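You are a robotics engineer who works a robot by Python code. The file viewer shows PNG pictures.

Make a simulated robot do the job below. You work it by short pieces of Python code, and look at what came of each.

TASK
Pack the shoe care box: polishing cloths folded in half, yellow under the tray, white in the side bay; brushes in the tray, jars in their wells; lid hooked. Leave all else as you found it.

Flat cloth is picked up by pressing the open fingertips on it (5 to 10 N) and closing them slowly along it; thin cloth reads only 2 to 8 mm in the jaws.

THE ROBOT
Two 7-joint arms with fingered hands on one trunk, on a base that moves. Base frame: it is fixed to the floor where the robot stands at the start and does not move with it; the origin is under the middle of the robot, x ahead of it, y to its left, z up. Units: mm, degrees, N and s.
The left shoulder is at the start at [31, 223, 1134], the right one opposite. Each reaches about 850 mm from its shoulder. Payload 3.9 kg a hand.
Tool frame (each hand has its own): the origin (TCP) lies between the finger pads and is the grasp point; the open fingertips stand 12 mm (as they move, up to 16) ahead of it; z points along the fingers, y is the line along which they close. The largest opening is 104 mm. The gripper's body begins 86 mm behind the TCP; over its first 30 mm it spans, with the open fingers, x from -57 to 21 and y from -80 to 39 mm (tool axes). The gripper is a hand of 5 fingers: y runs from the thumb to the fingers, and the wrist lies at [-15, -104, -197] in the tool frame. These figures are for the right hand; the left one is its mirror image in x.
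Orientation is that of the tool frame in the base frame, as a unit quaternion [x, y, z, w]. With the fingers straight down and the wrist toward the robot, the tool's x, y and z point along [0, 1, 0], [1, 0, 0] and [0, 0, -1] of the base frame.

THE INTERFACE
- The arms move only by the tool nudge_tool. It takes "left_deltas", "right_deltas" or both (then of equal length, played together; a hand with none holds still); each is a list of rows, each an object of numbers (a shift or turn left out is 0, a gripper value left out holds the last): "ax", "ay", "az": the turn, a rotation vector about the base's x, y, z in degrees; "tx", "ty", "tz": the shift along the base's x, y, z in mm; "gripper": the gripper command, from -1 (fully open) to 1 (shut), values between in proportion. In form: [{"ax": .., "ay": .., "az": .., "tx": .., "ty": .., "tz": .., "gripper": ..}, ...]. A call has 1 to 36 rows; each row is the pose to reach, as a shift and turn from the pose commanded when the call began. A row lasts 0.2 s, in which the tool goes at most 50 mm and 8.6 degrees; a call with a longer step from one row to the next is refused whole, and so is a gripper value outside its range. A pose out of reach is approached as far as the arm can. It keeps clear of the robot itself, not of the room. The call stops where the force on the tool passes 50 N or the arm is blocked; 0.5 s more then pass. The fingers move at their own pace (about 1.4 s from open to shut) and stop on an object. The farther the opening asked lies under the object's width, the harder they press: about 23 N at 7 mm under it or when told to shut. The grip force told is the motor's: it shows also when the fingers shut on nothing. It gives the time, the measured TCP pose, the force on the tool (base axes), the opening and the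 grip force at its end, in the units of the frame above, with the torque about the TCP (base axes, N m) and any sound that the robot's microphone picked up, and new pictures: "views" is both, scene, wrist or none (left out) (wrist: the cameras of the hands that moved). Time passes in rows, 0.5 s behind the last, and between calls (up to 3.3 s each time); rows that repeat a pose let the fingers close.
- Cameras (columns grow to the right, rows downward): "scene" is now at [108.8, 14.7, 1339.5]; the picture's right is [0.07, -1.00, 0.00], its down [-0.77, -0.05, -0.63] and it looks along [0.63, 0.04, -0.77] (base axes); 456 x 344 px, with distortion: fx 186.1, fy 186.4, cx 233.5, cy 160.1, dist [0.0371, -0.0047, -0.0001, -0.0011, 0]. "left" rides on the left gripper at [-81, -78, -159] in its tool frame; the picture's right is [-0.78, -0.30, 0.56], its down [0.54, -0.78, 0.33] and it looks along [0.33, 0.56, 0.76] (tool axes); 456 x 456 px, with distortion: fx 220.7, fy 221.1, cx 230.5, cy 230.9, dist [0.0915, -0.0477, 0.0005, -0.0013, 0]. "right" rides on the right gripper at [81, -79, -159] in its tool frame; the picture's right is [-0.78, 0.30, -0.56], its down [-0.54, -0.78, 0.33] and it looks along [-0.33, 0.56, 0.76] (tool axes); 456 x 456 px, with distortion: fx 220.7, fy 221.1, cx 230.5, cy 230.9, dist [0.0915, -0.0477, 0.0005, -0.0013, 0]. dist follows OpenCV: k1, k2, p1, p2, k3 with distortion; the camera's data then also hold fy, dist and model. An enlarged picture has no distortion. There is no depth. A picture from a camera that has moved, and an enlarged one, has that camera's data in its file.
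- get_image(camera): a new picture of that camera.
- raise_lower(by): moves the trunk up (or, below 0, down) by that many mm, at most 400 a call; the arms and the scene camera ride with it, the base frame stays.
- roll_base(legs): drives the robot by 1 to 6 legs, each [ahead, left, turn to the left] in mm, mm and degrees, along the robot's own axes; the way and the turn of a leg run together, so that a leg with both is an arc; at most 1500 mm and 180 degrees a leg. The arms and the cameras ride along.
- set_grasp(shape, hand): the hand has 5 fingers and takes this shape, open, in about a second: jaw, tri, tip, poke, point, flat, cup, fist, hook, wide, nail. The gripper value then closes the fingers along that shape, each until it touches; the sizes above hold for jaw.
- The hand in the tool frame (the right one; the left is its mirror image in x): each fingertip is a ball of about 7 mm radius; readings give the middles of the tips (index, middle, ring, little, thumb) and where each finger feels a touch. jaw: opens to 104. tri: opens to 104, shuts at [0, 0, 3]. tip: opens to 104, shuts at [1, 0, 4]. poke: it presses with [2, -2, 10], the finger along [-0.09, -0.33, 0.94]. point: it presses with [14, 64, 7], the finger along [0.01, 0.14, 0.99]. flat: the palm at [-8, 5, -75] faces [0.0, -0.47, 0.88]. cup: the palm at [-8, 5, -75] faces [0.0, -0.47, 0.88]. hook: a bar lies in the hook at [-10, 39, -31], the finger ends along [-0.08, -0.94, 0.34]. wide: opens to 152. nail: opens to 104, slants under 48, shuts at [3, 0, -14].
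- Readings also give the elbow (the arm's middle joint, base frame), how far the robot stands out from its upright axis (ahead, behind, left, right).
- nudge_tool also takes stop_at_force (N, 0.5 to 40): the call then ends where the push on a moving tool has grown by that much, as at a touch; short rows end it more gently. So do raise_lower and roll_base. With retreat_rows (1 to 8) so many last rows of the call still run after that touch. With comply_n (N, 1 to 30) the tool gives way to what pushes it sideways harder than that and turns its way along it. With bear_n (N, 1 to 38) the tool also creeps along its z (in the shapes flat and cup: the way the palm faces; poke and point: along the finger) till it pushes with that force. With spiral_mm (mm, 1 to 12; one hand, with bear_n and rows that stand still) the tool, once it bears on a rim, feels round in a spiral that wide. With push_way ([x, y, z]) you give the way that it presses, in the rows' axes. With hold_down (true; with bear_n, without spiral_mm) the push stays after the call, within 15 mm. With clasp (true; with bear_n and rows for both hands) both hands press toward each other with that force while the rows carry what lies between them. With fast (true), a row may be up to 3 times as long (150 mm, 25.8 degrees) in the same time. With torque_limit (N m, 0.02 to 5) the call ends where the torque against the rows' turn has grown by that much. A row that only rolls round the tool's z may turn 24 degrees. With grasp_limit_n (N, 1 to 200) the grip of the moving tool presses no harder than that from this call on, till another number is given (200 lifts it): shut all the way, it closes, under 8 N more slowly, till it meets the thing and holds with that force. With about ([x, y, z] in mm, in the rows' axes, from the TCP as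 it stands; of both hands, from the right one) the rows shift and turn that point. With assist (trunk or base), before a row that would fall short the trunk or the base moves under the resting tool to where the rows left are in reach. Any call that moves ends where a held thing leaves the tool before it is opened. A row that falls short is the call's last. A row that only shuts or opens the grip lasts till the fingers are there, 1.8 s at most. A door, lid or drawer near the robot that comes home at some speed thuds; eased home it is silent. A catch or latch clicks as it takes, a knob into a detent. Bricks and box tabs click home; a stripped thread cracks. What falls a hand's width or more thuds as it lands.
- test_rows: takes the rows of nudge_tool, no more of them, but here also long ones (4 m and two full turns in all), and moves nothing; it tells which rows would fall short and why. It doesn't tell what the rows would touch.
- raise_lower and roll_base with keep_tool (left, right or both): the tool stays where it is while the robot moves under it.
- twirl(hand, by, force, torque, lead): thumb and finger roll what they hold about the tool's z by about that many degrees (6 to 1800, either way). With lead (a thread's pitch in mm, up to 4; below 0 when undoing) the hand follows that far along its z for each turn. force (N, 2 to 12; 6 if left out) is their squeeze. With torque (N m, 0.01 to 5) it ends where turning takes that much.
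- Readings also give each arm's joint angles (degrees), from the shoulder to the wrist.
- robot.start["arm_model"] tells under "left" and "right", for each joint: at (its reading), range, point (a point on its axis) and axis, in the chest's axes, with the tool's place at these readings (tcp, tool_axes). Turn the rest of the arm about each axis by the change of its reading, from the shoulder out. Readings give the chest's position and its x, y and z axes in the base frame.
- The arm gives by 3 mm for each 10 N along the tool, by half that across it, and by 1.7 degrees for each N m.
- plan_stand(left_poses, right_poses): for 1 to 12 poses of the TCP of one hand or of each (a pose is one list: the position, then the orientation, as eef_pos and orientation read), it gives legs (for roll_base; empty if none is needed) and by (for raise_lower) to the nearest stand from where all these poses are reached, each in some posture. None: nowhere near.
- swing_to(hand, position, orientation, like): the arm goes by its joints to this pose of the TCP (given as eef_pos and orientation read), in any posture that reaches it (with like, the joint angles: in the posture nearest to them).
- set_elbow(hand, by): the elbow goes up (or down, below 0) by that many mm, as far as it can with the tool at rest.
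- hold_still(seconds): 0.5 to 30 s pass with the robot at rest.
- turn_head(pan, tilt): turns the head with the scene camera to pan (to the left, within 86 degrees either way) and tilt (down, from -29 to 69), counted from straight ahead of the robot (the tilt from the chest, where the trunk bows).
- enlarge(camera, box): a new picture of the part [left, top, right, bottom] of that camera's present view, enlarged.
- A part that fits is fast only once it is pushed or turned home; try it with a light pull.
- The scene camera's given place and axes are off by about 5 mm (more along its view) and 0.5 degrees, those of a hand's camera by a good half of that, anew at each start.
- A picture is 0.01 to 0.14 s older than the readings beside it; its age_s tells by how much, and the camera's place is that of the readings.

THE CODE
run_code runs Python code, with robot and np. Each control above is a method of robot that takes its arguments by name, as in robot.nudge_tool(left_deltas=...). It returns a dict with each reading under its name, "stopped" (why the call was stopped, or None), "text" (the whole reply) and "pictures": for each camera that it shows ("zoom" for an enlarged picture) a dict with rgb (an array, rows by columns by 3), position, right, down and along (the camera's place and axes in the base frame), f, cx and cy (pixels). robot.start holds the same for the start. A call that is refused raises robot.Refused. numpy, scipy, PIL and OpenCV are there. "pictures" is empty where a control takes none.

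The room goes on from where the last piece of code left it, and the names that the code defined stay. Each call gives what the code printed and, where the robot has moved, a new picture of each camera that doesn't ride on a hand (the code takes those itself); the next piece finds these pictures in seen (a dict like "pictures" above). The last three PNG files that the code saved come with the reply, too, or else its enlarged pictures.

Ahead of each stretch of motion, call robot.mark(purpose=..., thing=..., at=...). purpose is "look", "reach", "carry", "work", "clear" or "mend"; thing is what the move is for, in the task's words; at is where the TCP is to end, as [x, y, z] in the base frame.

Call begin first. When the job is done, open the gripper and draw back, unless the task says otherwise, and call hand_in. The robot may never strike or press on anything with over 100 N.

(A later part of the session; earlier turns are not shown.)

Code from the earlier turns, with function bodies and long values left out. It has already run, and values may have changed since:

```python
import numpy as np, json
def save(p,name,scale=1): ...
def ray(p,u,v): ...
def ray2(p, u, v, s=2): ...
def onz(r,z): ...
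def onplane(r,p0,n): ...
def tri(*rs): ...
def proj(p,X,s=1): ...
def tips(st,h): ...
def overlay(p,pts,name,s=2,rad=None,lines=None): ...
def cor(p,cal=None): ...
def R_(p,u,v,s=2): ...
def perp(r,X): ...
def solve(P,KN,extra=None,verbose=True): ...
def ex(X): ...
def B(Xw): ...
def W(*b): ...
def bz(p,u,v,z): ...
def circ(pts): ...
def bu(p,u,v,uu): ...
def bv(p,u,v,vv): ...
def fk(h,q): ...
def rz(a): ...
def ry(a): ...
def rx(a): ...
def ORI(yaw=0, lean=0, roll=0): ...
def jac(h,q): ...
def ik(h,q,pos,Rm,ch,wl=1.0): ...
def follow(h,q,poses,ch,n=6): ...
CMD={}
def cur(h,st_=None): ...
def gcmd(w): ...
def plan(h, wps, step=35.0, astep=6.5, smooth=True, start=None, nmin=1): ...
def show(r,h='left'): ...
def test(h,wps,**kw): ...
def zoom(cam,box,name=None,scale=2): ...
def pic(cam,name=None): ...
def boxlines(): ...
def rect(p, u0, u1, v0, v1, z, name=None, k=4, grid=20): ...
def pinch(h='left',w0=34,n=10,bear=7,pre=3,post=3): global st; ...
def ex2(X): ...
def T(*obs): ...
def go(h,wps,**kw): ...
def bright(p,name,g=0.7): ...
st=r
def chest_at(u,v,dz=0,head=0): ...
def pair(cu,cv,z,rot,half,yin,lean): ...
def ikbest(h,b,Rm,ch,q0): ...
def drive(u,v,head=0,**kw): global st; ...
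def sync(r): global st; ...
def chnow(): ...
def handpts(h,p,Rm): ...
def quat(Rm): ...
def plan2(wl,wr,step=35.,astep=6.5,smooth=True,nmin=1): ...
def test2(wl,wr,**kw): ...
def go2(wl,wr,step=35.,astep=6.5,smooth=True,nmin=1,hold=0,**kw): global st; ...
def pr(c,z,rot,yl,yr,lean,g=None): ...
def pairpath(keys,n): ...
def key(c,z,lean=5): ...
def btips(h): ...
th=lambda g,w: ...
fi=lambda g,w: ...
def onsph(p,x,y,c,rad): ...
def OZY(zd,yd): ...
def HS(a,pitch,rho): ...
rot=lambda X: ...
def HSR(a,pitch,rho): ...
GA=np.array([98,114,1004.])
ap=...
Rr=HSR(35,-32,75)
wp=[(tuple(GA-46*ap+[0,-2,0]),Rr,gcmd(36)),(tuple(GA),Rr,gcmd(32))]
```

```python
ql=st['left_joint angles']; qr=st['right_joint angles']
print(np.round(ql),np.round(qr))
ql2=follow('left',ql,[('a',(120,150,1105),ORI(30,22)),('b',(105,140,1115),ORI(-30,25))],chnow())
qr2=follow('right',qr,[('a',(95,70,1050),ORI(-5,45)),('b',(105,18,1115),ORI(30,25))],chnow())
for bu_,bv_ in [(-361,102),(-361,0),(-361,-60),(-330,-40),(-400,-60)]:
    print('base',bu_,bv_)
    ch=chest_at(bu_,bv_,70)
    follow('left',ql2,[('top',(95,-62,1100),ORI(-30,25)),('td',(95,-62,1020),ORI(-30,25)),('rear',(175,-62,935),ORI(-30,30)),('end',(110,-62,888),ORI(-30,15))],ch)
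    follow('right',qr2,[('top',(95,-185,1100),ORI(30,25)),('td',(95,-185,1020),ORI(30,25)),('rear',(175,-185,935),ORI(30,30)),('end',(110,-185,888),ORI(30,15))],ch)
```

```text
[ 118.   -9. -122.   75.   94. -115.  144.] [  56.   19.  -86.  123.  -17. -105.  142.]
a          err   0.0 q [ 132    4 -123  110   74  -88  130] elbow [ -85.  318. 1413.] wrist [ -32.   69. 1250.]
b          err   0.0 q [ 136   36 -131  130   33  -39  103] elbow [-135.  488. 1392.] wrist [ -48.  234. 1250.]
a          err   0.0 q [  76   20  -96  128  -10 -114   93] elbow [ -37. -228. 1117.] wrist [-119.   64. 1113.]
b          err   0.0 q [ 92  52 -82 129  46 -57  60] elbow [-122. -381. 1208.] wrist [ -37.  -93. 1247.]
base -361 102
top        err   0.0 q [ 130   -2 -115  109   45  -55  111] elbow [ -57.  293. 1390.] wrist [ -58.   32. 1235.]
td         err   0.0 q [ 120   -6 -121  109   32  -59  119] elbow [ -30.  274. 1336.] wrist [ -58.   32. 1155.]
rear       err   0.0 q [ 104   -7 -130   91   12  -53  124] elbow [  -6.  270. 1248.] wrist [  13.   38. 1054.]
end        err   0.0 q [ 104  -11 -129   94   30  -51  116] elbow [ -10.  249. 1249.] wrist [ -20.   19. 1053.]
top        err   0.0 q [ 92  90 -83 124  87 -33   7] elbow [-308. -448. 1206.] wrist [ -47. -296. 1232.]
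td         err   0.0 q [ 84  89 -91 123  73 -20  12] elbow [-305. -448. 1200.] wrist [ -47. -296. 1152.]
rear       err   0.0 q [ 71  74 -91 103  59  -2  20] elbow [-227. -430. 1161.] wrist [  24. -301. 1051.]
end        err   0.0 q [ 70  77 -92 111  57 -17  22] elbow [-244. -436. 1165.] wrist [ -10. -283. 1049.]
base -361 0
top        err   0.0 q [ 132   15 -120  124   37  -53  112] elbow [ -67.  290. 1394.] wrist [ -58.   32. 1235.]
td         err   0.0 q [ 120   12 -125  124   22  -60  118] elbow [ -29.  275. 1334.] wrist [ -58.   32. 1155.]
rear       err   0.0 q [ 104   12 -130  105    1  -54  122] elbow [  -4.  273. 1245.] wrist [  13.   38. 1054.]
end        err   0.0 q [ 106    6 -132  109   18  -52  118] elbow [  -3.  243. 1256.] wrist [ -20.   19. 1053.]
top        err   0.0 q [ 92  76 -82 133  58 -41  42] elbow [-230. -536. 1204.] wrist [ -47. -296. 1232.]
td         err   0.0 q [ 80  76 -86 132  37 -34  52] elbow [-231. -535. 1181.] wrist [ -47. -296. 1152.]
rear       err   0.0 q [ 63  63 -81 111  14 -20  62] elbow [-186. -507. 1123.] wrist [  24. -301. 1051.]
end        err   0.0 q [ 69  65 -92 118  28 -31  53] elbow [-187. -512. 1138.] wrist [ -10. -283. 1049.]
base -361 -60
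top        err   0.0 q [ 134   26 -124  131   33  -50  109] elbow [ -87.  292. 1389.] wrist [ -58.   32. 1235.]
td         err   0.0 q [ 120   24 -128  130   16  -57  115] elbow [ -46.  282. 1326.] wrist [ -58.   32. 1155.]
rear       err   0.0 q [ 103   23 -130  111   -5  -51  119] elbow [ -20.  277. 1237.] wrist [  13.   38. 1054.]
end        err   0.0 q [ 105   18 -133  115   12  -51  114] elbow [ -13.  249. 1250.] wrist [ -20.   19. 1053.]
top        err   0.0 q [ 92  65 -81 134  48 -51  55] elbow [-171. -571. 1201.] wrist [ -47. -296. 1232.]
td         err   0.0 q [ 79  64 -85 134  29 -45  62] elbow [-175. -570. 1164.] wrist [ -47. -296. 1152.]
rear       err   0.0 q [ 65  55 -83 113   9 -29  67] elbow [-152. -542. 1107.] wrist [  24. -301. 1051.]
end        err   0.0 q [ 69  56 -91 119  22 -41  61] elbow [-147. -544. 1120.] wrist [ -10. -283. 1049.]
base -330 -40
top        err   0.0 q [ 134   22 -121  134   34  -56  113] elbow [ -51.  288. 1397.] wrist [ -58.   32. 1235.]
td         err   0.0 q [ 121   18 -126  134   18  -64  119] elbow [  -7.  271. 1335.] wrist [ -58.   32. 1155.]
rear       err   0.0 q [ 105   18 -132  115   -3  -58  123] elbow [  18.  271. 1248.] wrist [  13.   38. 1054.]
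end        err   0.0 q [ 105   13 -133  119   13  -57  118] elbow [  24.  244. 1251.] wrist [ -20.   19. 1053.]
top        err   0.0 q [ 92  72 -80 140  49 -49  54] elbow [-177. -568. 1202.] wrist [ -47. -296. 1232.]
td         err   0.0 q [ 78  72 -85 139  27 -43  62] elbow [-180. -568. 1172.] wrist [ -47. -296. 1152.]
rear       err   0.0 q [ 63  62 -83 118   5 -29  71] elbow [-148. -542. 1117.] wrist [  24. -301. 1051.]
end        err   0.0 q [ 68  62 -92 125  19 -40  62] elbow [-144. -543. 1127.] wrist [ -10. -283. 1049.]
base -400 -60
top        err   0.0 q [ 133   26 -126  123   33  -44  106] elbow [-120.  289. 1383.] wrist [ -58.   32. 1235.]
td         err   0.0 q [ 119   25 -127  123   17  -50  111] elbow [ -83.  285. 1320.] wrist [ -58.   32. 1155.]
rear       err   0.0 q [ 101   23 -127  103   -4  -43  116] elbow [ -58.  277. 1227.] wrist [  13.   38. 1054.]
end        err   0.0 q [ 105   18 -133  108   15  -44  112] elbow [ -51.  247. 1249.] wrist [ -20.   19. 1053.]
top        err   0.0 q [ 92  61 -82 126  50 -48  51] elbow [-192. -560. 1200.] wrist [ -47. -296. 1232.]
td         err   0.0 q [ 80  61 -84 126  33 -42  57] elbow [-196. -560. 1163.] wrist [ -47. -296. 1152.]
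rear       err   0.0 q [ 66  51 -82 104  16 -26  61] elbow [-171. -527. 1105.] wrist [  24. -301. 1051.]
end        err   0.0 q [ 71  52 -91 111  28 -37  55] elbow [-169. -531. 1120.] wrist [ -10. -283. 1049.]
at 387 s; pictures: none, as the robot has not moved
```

```python
wl=[((125,155,1100),ORI(30,22),1.0),((115,140,1110),ORI(-15,24),1.0),((105,110,1115),ORI(-34,25),1.0)]
wr=[((95,80,1020),HSR(20,-38,50),1.0),((100,42,1065),ORI(5,42),1.0),((105,-10,1115),ORI(26,25),1.0)]
ok=test2(wl,wr,step=25,astep=6)
o,_=plan2(wl,wr,25,6)
for a,b in zip(o['left_deltas'],o['right_deltas']):
    pl=CMD['left'][0]+[a['tx'],a['ty'],a['tz']]; pr=CMD['right'][0]+[b['tx'],b['ty'],b['tz']]
    print(round(np.linalg.norm(pl-pr)),end=' ')
follow('left',ql,[(str(i),w[0],w[1]) for i,w in enumerate(wl)],chnow());
follow('right',qr,[(str(i),w[0],w[1]) for i,w in enumerate(wr)],chnow());
```

```text
20 rows: ['every row is in reach']
105 107 108 110 111 112 113 114 114 114 113 112 110 109 109 109 110 112 115 120 0          err   0.0 q [ 131    5 -124  110   73  -87  130] elbow [ -83.  322. 1410.] wrist [ -27.   74. 1245.]
1          err   0.0 q [ 135   27 -128  128   41  -55  112] elbow [-115.  442. 1406.] wrist [ -54.  191. 1249.]
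2          err   0.0 q [ 134   32 -129  127   32  -37  103] elbow [-122.  469. 1393.] wrist [ -41.  215. 1250.]
0          err   0.0 q [  58   20  -88  125  -24 -111  122] elbow [ -76. -226. 1030.] wrist [-122.   70. 1071.]
1          err   0.0 q [ 75  34 -89 135  -5 -96  87] elbow [ -69. -301. 1123.] wrist [-106.   -1. 1139.]
2          err   0.0 q [ 90  56 -79 131  45 -60  60] elbow [-139. -395. 1201.] wrist [ -45. -111. 1247.]
at 387 s; pictures: scene
```

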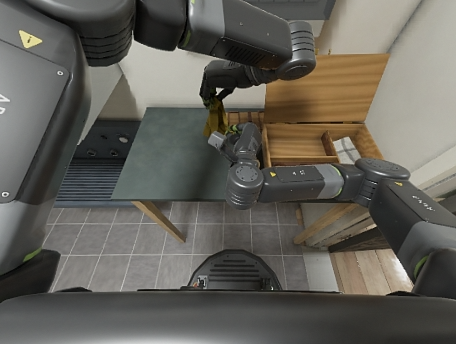

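```python
robot.mark(purpose='carry',thing='yellow polishing cloth',at=[float(x) for x in W(105,100,1115)])
drive(-388,124)
wl=[((110,165,1100),ORI(30,22),1.0),((108,140,1110),ORI(-15,24),1.0),((105,100,1115),ORI(-34,25),1.0)]
wr=[((80,90,1020),HSR(20,-38,50),1.0),((93,42,1065),ORI(5,42),1.0),((105,-20,1115),ORI(26,25),1.0)]
ok=test2(wl,wr,step=25,astep=6)
if ok:
    r=go2(wl,wr,step=25,astep=6,hold=2)
ps=pic('scene','s.png'); pr_=pic('right','r.png'); pl_=pic('left','l.png')
```

```text
base [-380.16  120.13    0.  ] 0.15000000000000036
left B [ 101.1  181.8 1089.8] z [ 0.09  0.36 -0.93] y [0.22 0.9  0.37] F [-0.2 -0.3  0.4] w 0.0 gf 12.3 elbow [ -74.  276. 1344.] q [ 118   -9 -122   75   94 -116  144] stop: None
right B [  70.5  136.4 1004.4] z [ 0.69  0.49 -0.53] y [ 0.67 -0.71  0.22] F [-0.5 -1.   0.5] w 0.0 gf 12.0 elbow [-102. -192. 1027.] q [  56   19  -86  123  -17 -105  142] stop: None
20 rows: ['every row is in reach']
left B [ 105.1   99.6 1114. ] z [ 0.36 -0.24 -0.9 ] y [ 0.75 -0.5   0.43] F [ 0.5 -2.7  0.5] w 0.0 gf 12.5 elbow [-109.  489. 1348.] q [ 122   30 -117  118   38  -41   90] stop: None
    left_mean force: [0.29, -2.61, -0.11]
    right_mean force: [-0.39, 2.3, -0.15]
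    left joints allow a turn about the tool's z of: [360.0, -120.0]
    right joints allow a turn about the tool's z of: [120.0, -20.0]
right B [ 104.2  -20.3 1115.7] z [ 0.38  0.19 -0.91] y [0.81 0.4  0.42] F [-0.6  2.8 -0.9] w 0.0 gf 11.3 elbow [-192. -380. 1244.] q [103  61 -95 127  48 -48  60]
at 394 s; pictures: scene, s.png, r.png, l.png
```

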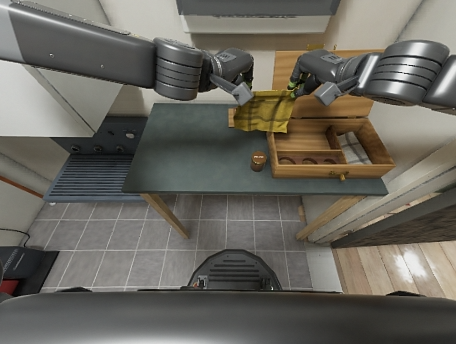

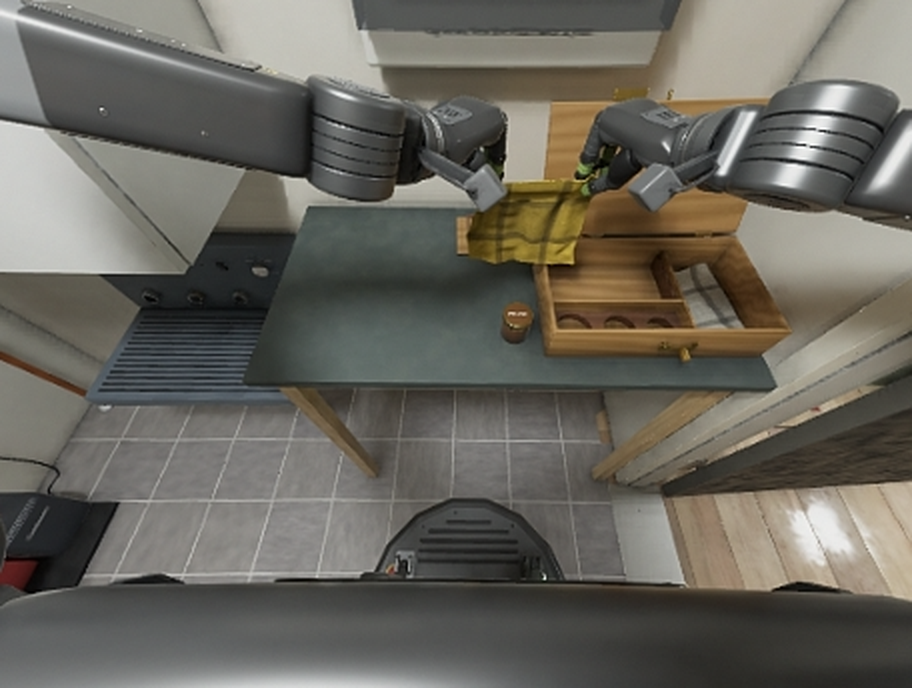

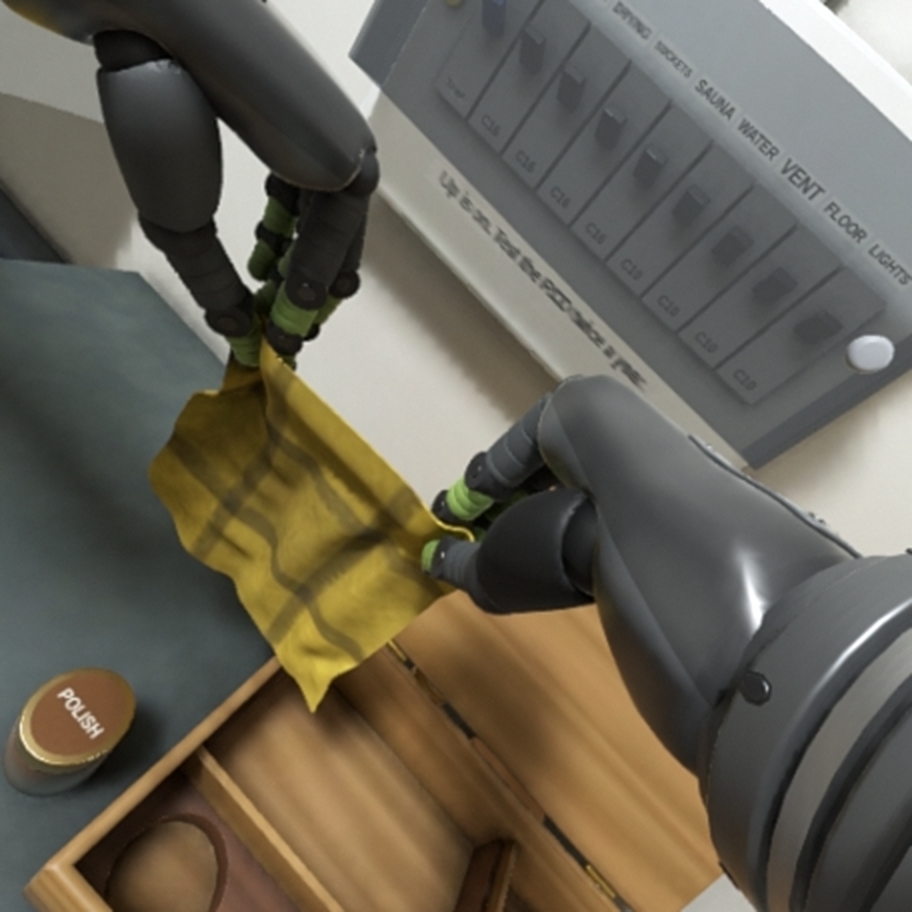

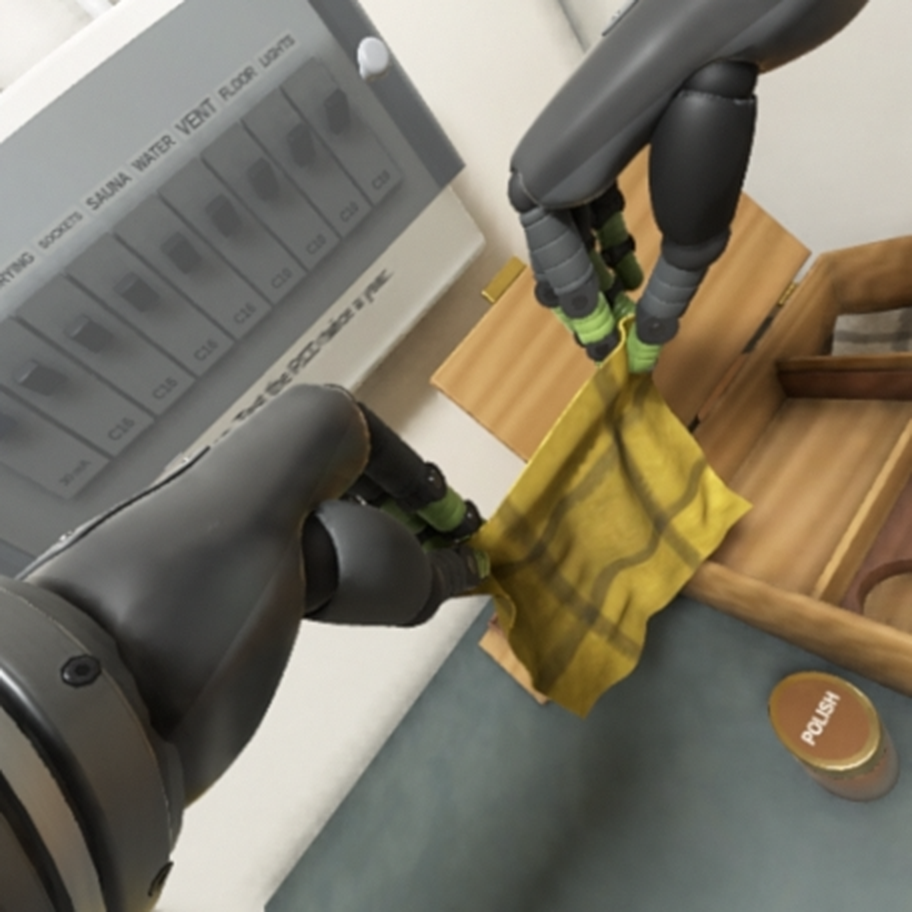

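```python
print('RL',T((pr_,314,712),(pl_,752,507),(ps,574,264)))
print('LL',T((pr_,149,472),(pl_,583,717),(ps,469,257)))
print('mid',T((pr_,235,580),(pl_,648,620)))
print('stripe R end',T((pr_,270,645),(pl_,697,566)))
print('stripe L end',T((pr_,190,556),(pl_,638,650)))
print(btips('left'));print(btips('right'))
z1=zoom('right',[60,150,260,370],'z1.png'); z2=zoom('left',[215,140,395,370],'z2.png'); z3=zoom('scene',[220,70,320,145],'z3.png')
```

```text
RL (array([104.5, -39.8, 965.1]), array([1.7, 0.9, 1.5]))
LL (array([106.5, 127. , 984.8]), array([3.3, 2.4, 4. ]))
mid (array([127.8,  54.1, 951.9]), array([0.7, 0.7]))
stripe R end (array([119.3,   6.7, 951.3]), array([2., 2.]))
stripe L end (array([106.7,  76.5, 971.9]), array([3.2, 3.2]))
[[ 106.   91. 1111.]
 [ 113.  106. 1110.]
 [ 120.  123. 1114.]
 [ 127.  137. 1126.]
 [ 102.  103. 1109.]]
[[ 105.  -13. 1113.]
 [ 110.  -29. 1113.]
 [ 117.  -45. 1115.]
 [ 121.  -61. 1127.]
 [ 100.  -23. 1109.]]
at 394 s; pictures: z1.png, z2.png, z3.png
```

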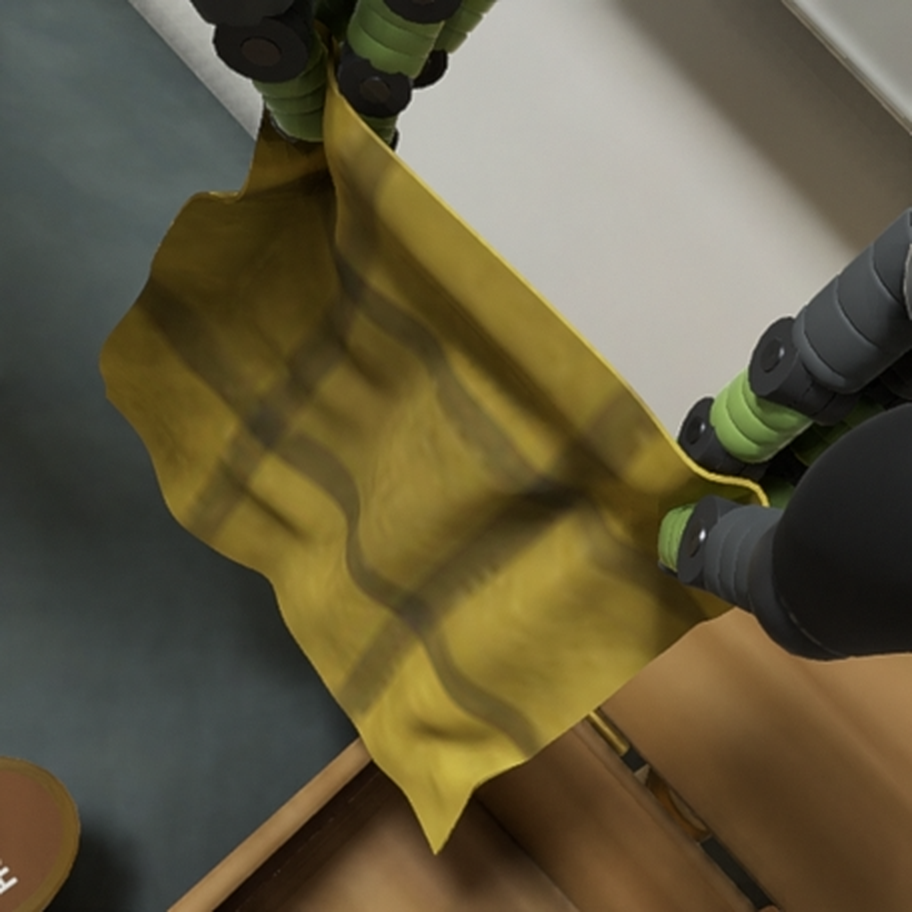

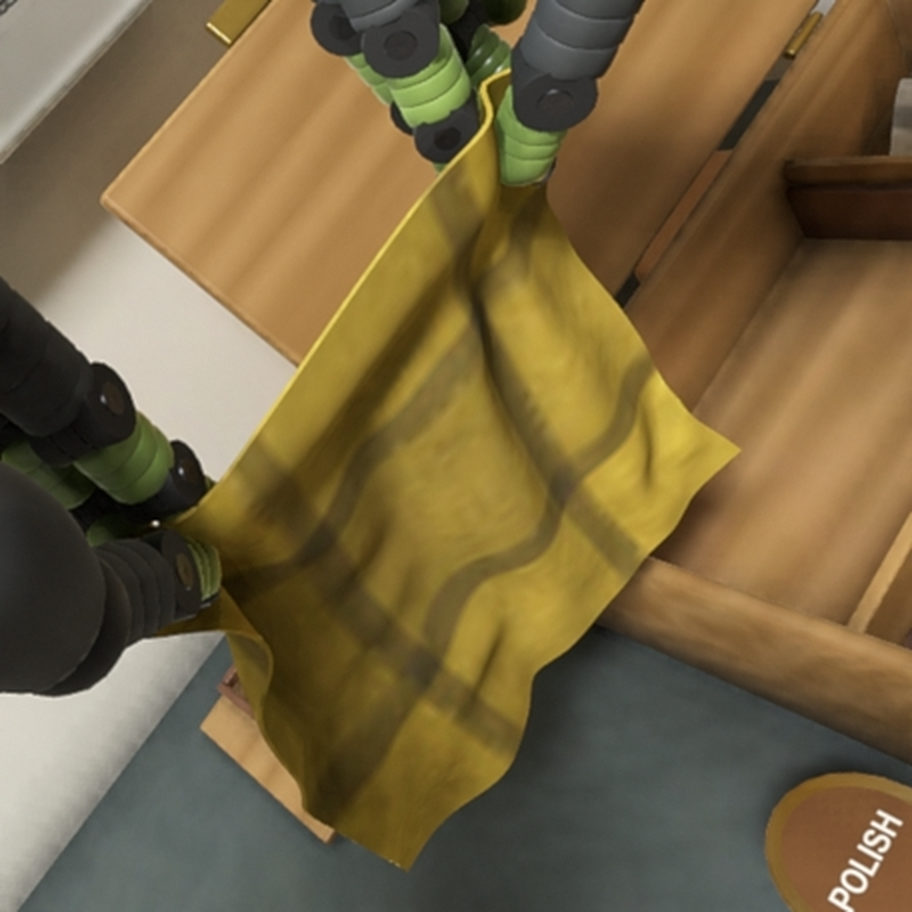

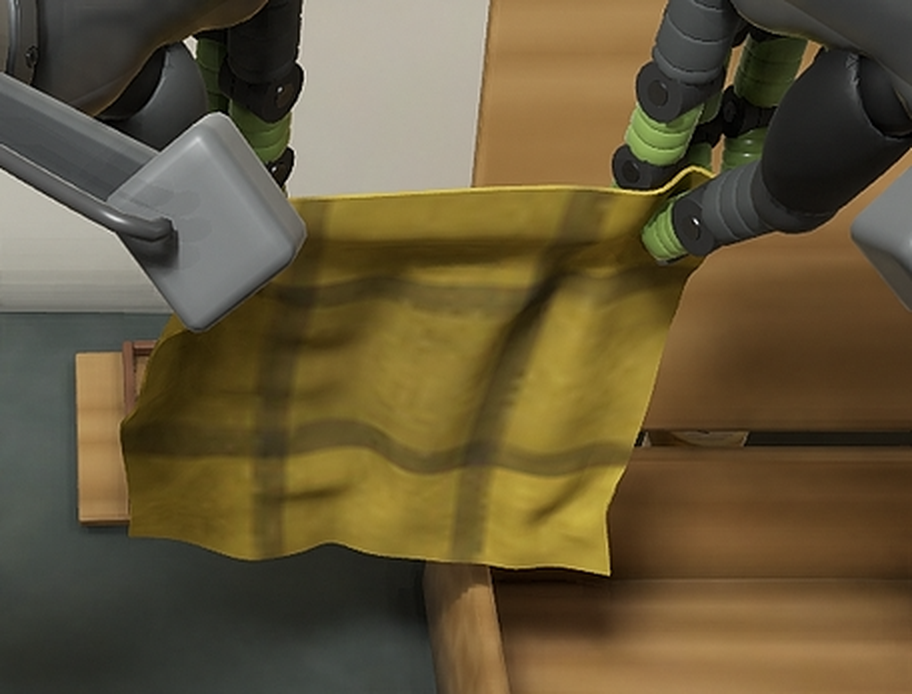

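```python
print('RL',T((z1,436,853),(z2,740,451),(z3,609,574)))
print('sR',T((z1,347,712),(z2,640,568),(z3,466,562)))
print('bump',T((z1,270,578),(z2,535,675),(z3,330,545)))
print('sL',T((z1,195,535),(z2,519,745),(z3,265,558)))
print('LL',T((z2,408,870),(z3,129,536)), T((z1,105,392),(z2,408,870),(z3,129,536)))
print('X low R',T((z1,412,610),(z2,563,493),(z3,480,455)))
print('X low L',T((z1,265,432),(z2,422,672),(z3,270,445)))
print('h-stripe L end',T((z1,150,295),(z2,325,822),(z3,122,435)))
print('h-stripe R end',T((z1,535,755),(z2,652,365),(z3,630,452)))
print('top stripe R',T((z1,628,400),(z2,440,180),(z3,585,190)))
print('top stripe L',T((z1,392,155),(z2,245,440),(z3,315,199)))
```

```text
RL (array([104.4, -40. , 963.3]), array([1. , 0.9, 0.2]))
sR (array([115.5,   7.4, 956.7]), array([0.8, 0.7, 0.6]))
bump (array([125.9,  55. , 954.8]), array([0.6, 1.3, 0.8]))
sL (array([115. ,  78. , 958.5]), array([1.2, 2. , 1.7]))
LL (array([123.3, 127.5, 960. ]), array([0.9, 0.9])) (array([115.3, 127.2, 969.3]), array([0.8, 1.8, 1.1]))
X low R (array([ 113.7,   13.4, 1010. ]), array([0.5, 0.7, 0.9]))
X low L (array([ 120.4,   80.6, 1006.6]), array([1.8, 1.2, 1. ]))
h-stripe L end (array([ 115.4,  129.5, 1013.4]), array([1.2, 1.1, 2.3]))
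h-stripe R end (array([ 114.9,  -37.3, 1008.8]), array([1.6, 0.6, 1.6]))
top stripe R (array([  88.6,    7.7, 1128.4]), array([1.4, 1. , 0.7]))
top stripe L (array([  92.3,   77.2, 1123.2]), array([1.1, 2. , 1.7]))
at 394 s; pictures: none, as the robot has not moved
```

```python
ql=st['left_joint angles']; qr=st['right_joint angles']
VL,VR=-57.,-176.
P=[('over',(90,1105),25),('td',(85,1022),25),('mid',(130,972),28),('rear',(168,934),30),('back',(140,916),22),('end',(112,886),14)]
follow('left',ql,[(n,(p[0],VL,p[1]),ORI(-34,l)) for n,p,l in P],chnow());
follow('right',qr,[(n,(p[0],VR,p[1]),ORI(26,l)) for n,p,l in P],chnow());
wl=[((p[0],VL,p[1]),ORI(-34,l),1.0) for n,p,l in P]; wr=[((p[0],VR,p[1]),ORI(26,l),1.0) for n,p,l in P]
test2(wl,wr)
# thumb geometry of the right hand
pR,RR=cur('right',st)
def tool(b): return (RR.T@(W(b)-pR)).round(1)
t=T((z1,697,540),(z2,556,100),(z3,693,232)); print(t,tool(t[0]))
t=T((z1,697,432),(z2,445,138),(z3,625,170)); print(t,tool(t[0]))
t=T((z1,773,355),(z2,400,45),(z3,655,92)); print(t,tool(t[0]))
t=T((z1,780,555),(z3,765,185)); print(t,tool(t[0]))
```

```text
over       err   0.0 q [ 118    3 -110  103   42  -51   97] elbow [ -71.  330. 1348.] wrist [ -56.   48. 1240.]
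td         err   0.0 q [ 107    1 -114  103   28  -55  104] elbow [ -51.  319. 1291.] wrist [ -61.   48. 1157.]
mid        err   0.0 q [  99    0 -118   94   16  -50  107] elbow [ -42.  318. 1241.] wrist [ -21.   51. 1098.]
rear       err   0.0 q [  92   -1 -119   83    8  -44  109] elbow [ -40.  313. 1201.] wrist [  13.   54. 1053.]
back       err   0.0 q [  95   -3 -122   85   21  -43  105] elbow [ -41.  299. 1217.] wrist [   0.   43. 1061.]
end        err   0.0 q [  95   -6 -124   85   32  -42  100] elbow [ -44.  282. 1220.] wrist [ -10.   31. 1053.]
over       err   0.0 q [106  84 -99 120  79 -34  17] elbow [-316. -437. 1212.] wrist [ -60. -277. 1237.]
td         err   0.0 q [  96   85 -105  121   60  -21   28] elbow [-317. -437. 1201.] wrist [ -65. -277. 1154.]
mid        err   0.0 q [  82   77 -100  110   40  -11   45] elbow [-275. -427. 1184.] wrist [ -26. -279. 1094.]
rear       err   0.0 q [ 68  70 -89  99  30  -6  51] elbow [-245. -412. 1151.] wrist [   9. -281. 1050.]
back       err   0.0 q [  81   71 -105  103   41  -11   44] elbow [-243. -415. 1176.] wrist [  -3. -273. 1057.]
end        err   0.0 q [  86   70 -112  105   48  -16   39] elbow [-239. -414. 1182.] wrist [ -12. -264. 1049.]
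13 rows: ['every row is in reach']
(array([  79.7,  -20.5, 1123.7]), array([0.4, 1.1, 0.8])) [ 10.6 -16.7 -16.6]
(array([  97.5,   -5.1, 1128.6]), array([1.2, 0.9, 1.3])) [ 16.6   6.  -11.4]
(array([  93.1,   -5.1, 1154.2]), array([0.6, 0.5, 0.7])) [ 18.6  13.3 -36.2]
(array([  68.6,  -30.5, 1143.6]), array([1.2, 1.2])) [  6.5 -21.2 -40.7]
at 394 s; pictures: scene
```

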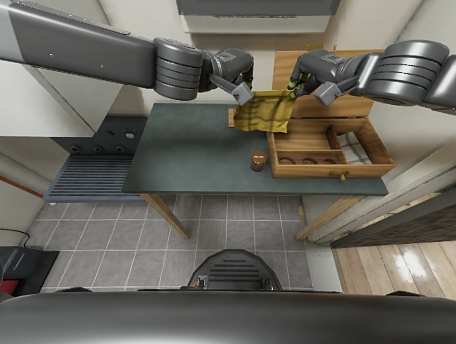

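```python
robot.mark(purpose='carry',thing='yellow polishing cloth into the rear bay',at=[float(x) for x in W(86,VL,1021)])
wl=[((96,10,1114),ORI(-34,25),1.0),((90,VL+4,1105),ORI(-34,25),1.0),((88,VL,1075),ORI(-34,25),1.0),((86,VL,1021),ORI(-34,25),1.0)]
wr=[((96,-109,1114),ORI(26,25),1.0),((90,VR+4,1105),ORI(26,25),1.0),((88,VR,1075),ORI(26,25),1.0),((86,VR,1021),ORI(26,25),1.0)]
if test2(wl,wr,step=18):
    r=go2(wl,wr,step=18,hold=1)
z1=zoom('right',[60,150,280,380],'z1.png'); z2=zoom('left',[205,140,415,370],'z2.png'); z3=zoom('scene',[260,90,380,180],'z3.png')
```

```text
14 rows: ['every row is in reach']
left B [  86.   -57.8 1020.9] z [ 0.35 -0.24 -0.9 ] y [ 0.75 -0.51  0.43] F [-0.1 -2.3  0. ] w 0.0 gf 11.9 elbow [ -50.  326. 1286.] q [ 107    0 -115  102   28  -54  104] stop: None
    left joints allow a turn about the tool's z of: [130.0, -110.0]
    right joints allow a turn about the tool's z of: [0.0, 0.0]
right B [  85.3 -178.3 1021.5] z [ 0.38  0.19 -0.91] y [0.82 0.39 0.42] F [ 0.   3.2 -0.6] w 0.0 gf 12.0 elbow [-321. -430. 1202.] q [  93   86 -102  121   60  -22   28]
at 398 s; pictures: scene, z1.png, z2.png, z3.png
```

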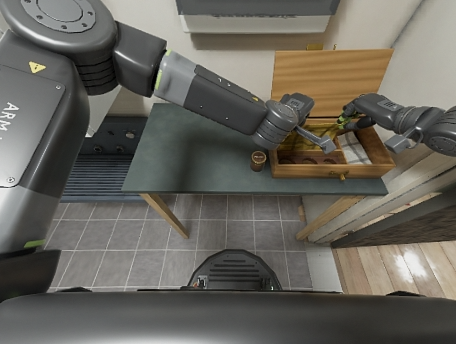

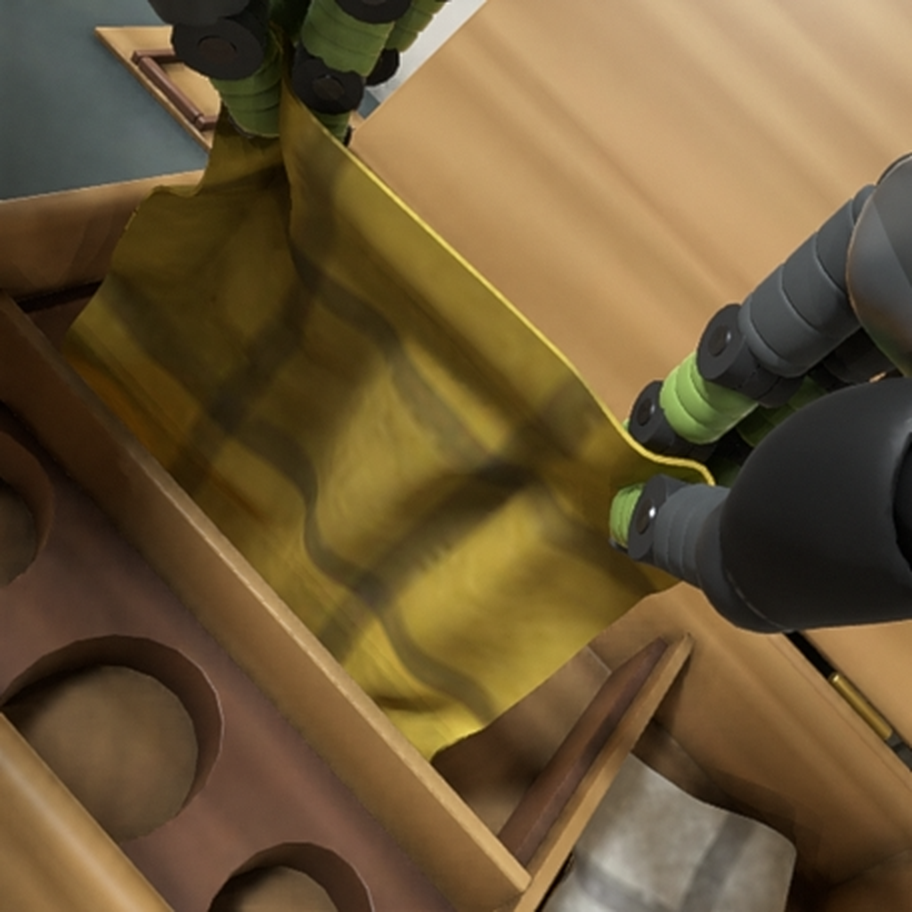

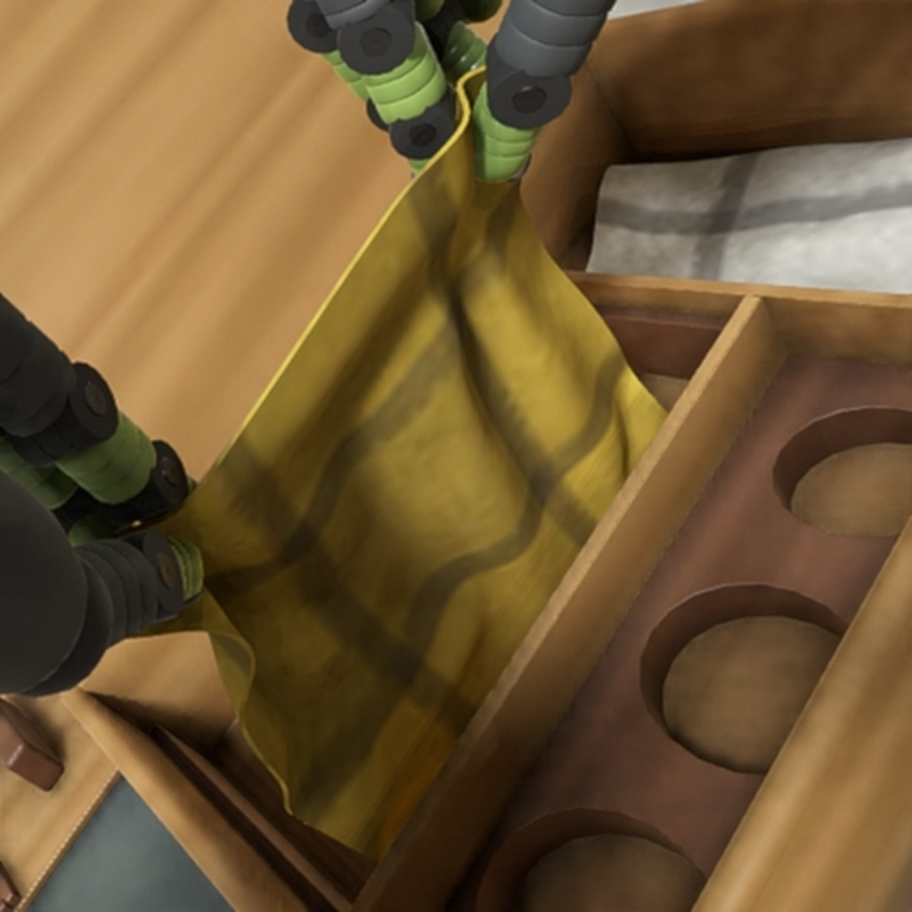

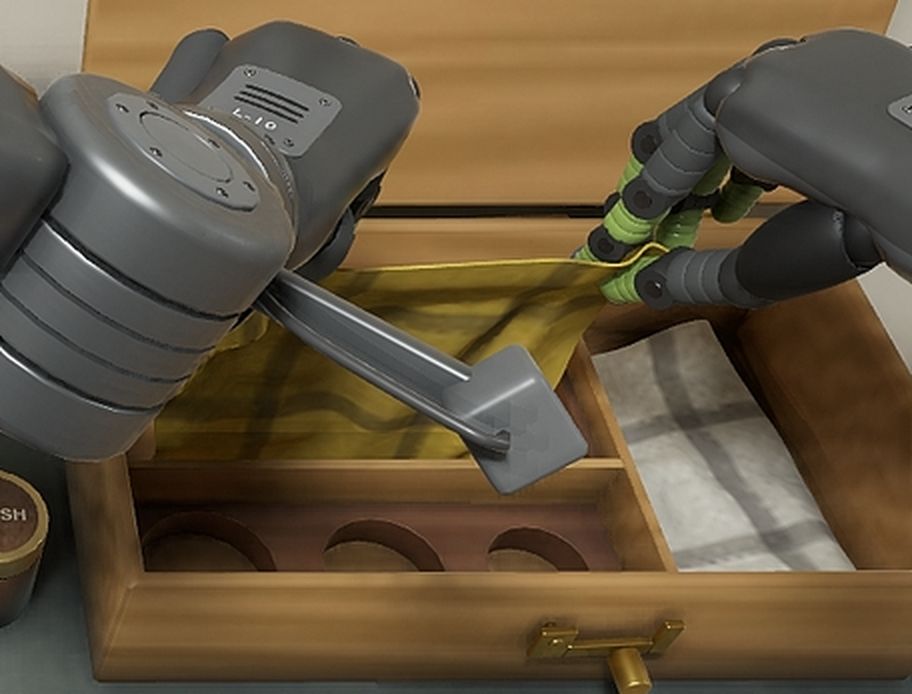

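```python
robot.mark(purpose='work',thing='fold the yellow cloth in half in the rear bay',at=[float(x) for x in W(168,VL,935)])
VR=-175.
P=[((97,1009),25),((130,973),28),((168,935),30)]
wl=[((p[0],VL,p[1]),ORI(-34,l),1.0) for p,l in P]; wr=[((p[0],VR,p[1]),ORI(26,l),1.0) for p,l in P]
if test2(wl,wr,step=10):
    r=go2(wl,wr,step=10,hold=1)
z1=zoom('right',[40,150,280,400],'z1.png'); z2=zoom('left',[205,140,445,400],'z2.png'); z3=zoom('scene',[260,90,380,180],'z3.png')
```

```text
12 rows: ['every row is in reach']
left B [167.1 -58.1 933.2] z [ 0.41 -0.28 -0.87] y [ 0.72 -0.48  0.5 ] F [-0.  -1.2 -0.5] w 0.0 gf 11.5 elbow [ -39.  325. 1183.] q [  89    0 -116   82    9  -43  104] stop: None
    left joints allow a turn about the tool's z of: [120.0, -90.0]
    right joints allow a turn about the tool's z of: [170.0, -290.0]
right B [ 167.7 -175.5  934.3] z [ 0.45  0.22 -0.87] y [0.78 0.38 0.5 ] F [-0.7  1.3  0.9] w 0.0 gf 12.1 elbow [-247. -406. 1157.] q [ 69  71 -90 101  26  -7  55]
at 401 s; pictures: scene, z1.png, z2.png, z3.png
```

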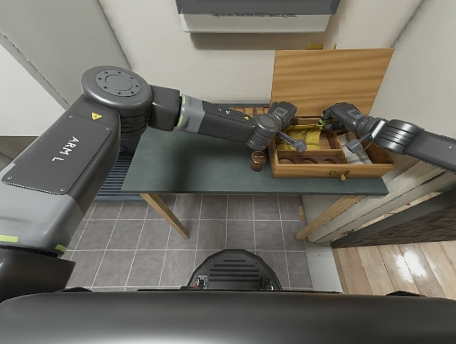

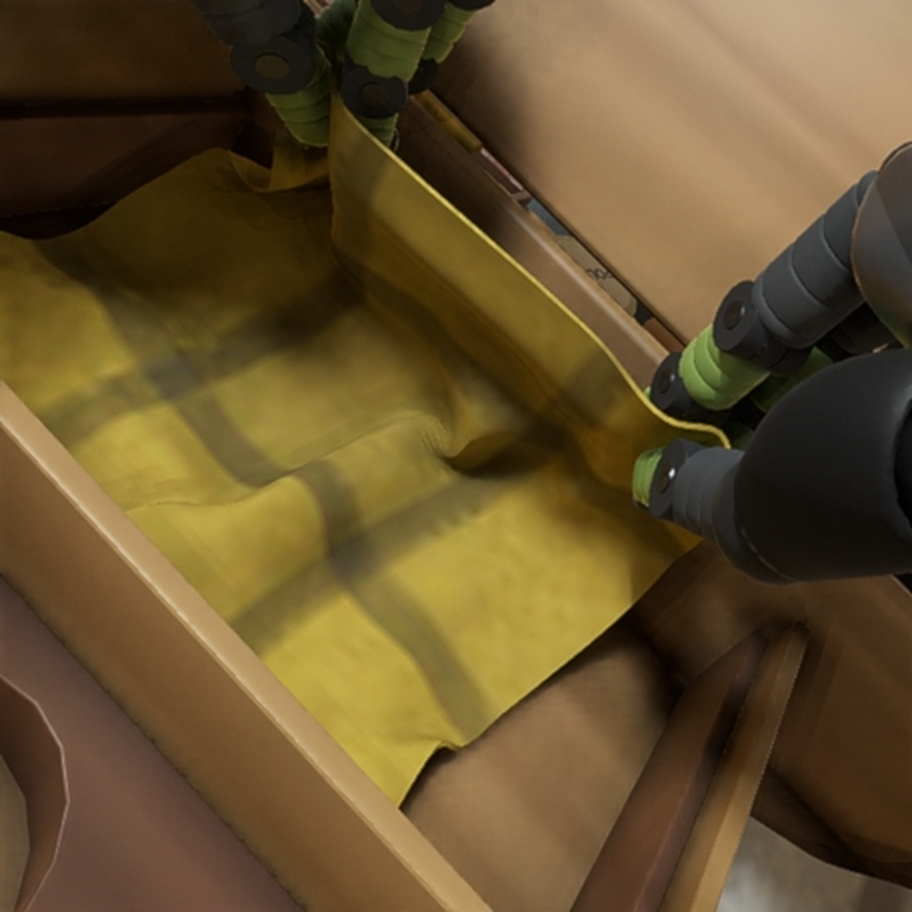

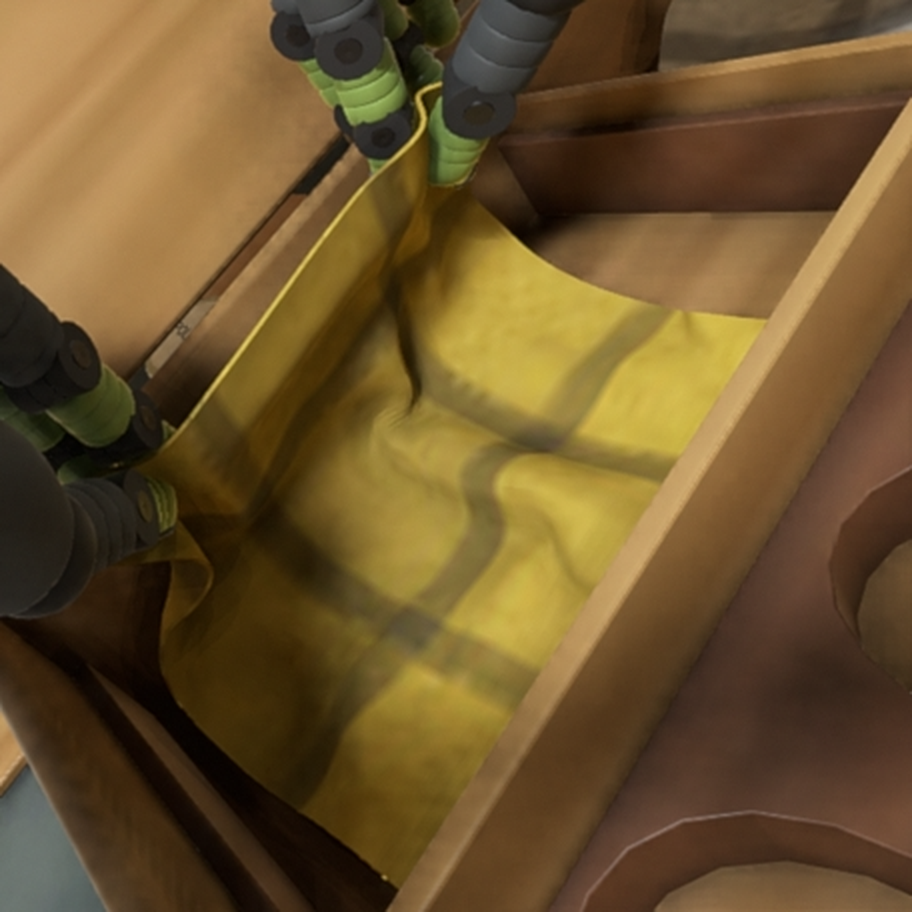

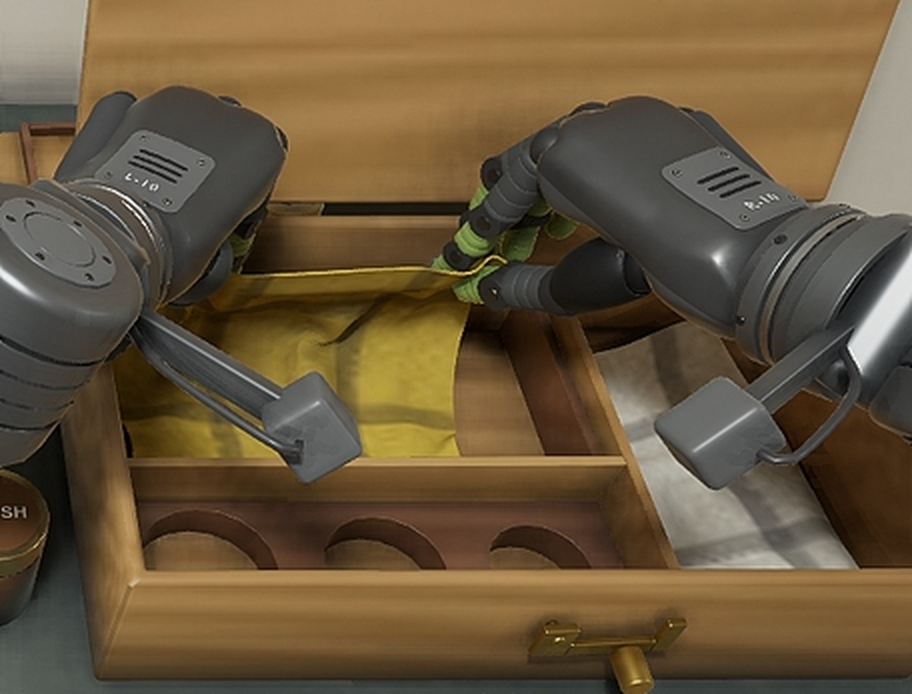

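```python
print('X low R',T((z1,350,565),(z2,545,437)))
print('X low L',T((z1,178,378),(z2,412,626)))
print('h R end',T((z1,478,733),(z2,655,305),(z3,452,415)))
print('h L end',T((z1,45,240),(z2,305,803)))
print('ridge',T((z1,312,470),(z2,485,462)))
print('X up L',T((z1,345,275),(z2,255,520)))
print('X up R',T((z1,565,440),(z2,395,290)))
print('R edge at divider',bz(z1,402,806,859),bz(z2,765,319,859))
print('L edge',bz(z2,395,885,859),bz(z2,175,700,865))
print(btips('left'));print(btips('right'))
```

```text
X low R (array([ 141.3, -139.2,  860.1]), array([0.2, 0.2]))
X low L (array([138.8, -76.4, 862.8]), array([0.3, 0.3]))
h R end (array([ 138.9, -189.3,  859.4]), array([1.6, 1.1, 2.7]))
h L end (array([135.2, -28.5, 863.8]), array([1.4, 1.4]))
ridge (array([ 137.6, -118.6,  876.7]), array([0.1, 0.1]))
X up L (array([183.1, -74.4, 884.9]), array([0.6, 0.6]))
X up R (array([ 182.5, -153. ,  899.2]), array([1.7, 1.7]))
R edge at divider [ 112.89 -187.24  859.  ] [ 110.72 -188.5   859.  ]
L edge [109.53 -29.99 859.  ] [185.2  -22.15 865.  ]
[[167. -66. 931.]
 [176. -51. 930.]
 [182. -34. 933.]
 [188. -20. 945.]
 [164. -55. 928.]]
[[ 168. -168.  932.]
 [ 174. -184.  931.]
 [ 180. -200.  934.]
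 [ 184. -217.  945.]
 [ 164. -178.  927.]]
at 401 s; pictures: none, as the robot has not moved
```

```python
robot.mark(purpose='work',thing='fold the yellow cloth in half in the rear bay',at=[float(x) for x in W(122,VL,877)])
P=[((156,922),24,-174),((138,903),15,-168),((122,877),5,-160)]
wl=[((p[0],-58,p[1]+1),ORI(-34,l),1.0) for p,l,v in P]; wr=[((p[0],v,p[1]),ORI(26,l),1.0) for p,l,v in P]
if test2(wl,wr,step=9,astep=4):
    r=go2(wl,wr,step=9,astep=4,hold=1)
z1=zoom('right',[40,120,290,370],'z1.png'); z2=zoom('left',[175,120,425,370],'z2.png'); z3=zoom('scene',[260,90,380,180],'z3.png')
print(btips('left'));print(btips('right'))
```

```text
9 rows: ['every row is in reach']
left B [121.9 -57.2 878.9] z [ 0.08 -0.05 -1.  ] y [ 0.82 -0.56  0.09] F [ 0.3 -0.   0.1] w 0.0 gf 11.9 elbow [ -44.  298. 1172.] q [  87   -5 -111   74   49  -45   70] stop: None
    left joints allow a turn about the tool's z of: [20.0, -60.0]
    right joints allow a turn about the tool's z of: [160.0, 0.0]
right B [ 121.7 -161.   877.9] z [ 0.08  0.03 -1.  ] y [0.9  0.44 0.09] F [-0.1  0.1  0.3] w 0.0 gf 12.1 elbow [-192. -382. 1214.] q [  98   61 -126  102   59  -22   38]
[[121. -65. 875.]
 [128. -49. 874.]
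 [137. -34. 879.]
 [147. -23. 892.]
 [118. -53. 876.]]
[[ 121. -154.  874.]
 [ 127. -170.  875.]
 [ 134. -185.  878.]
 [ 142. -200.  890.]
 [ 115. -164.  873.]]
at 403 s; pictures: scene, z1.png, z2.png, z3.png
```

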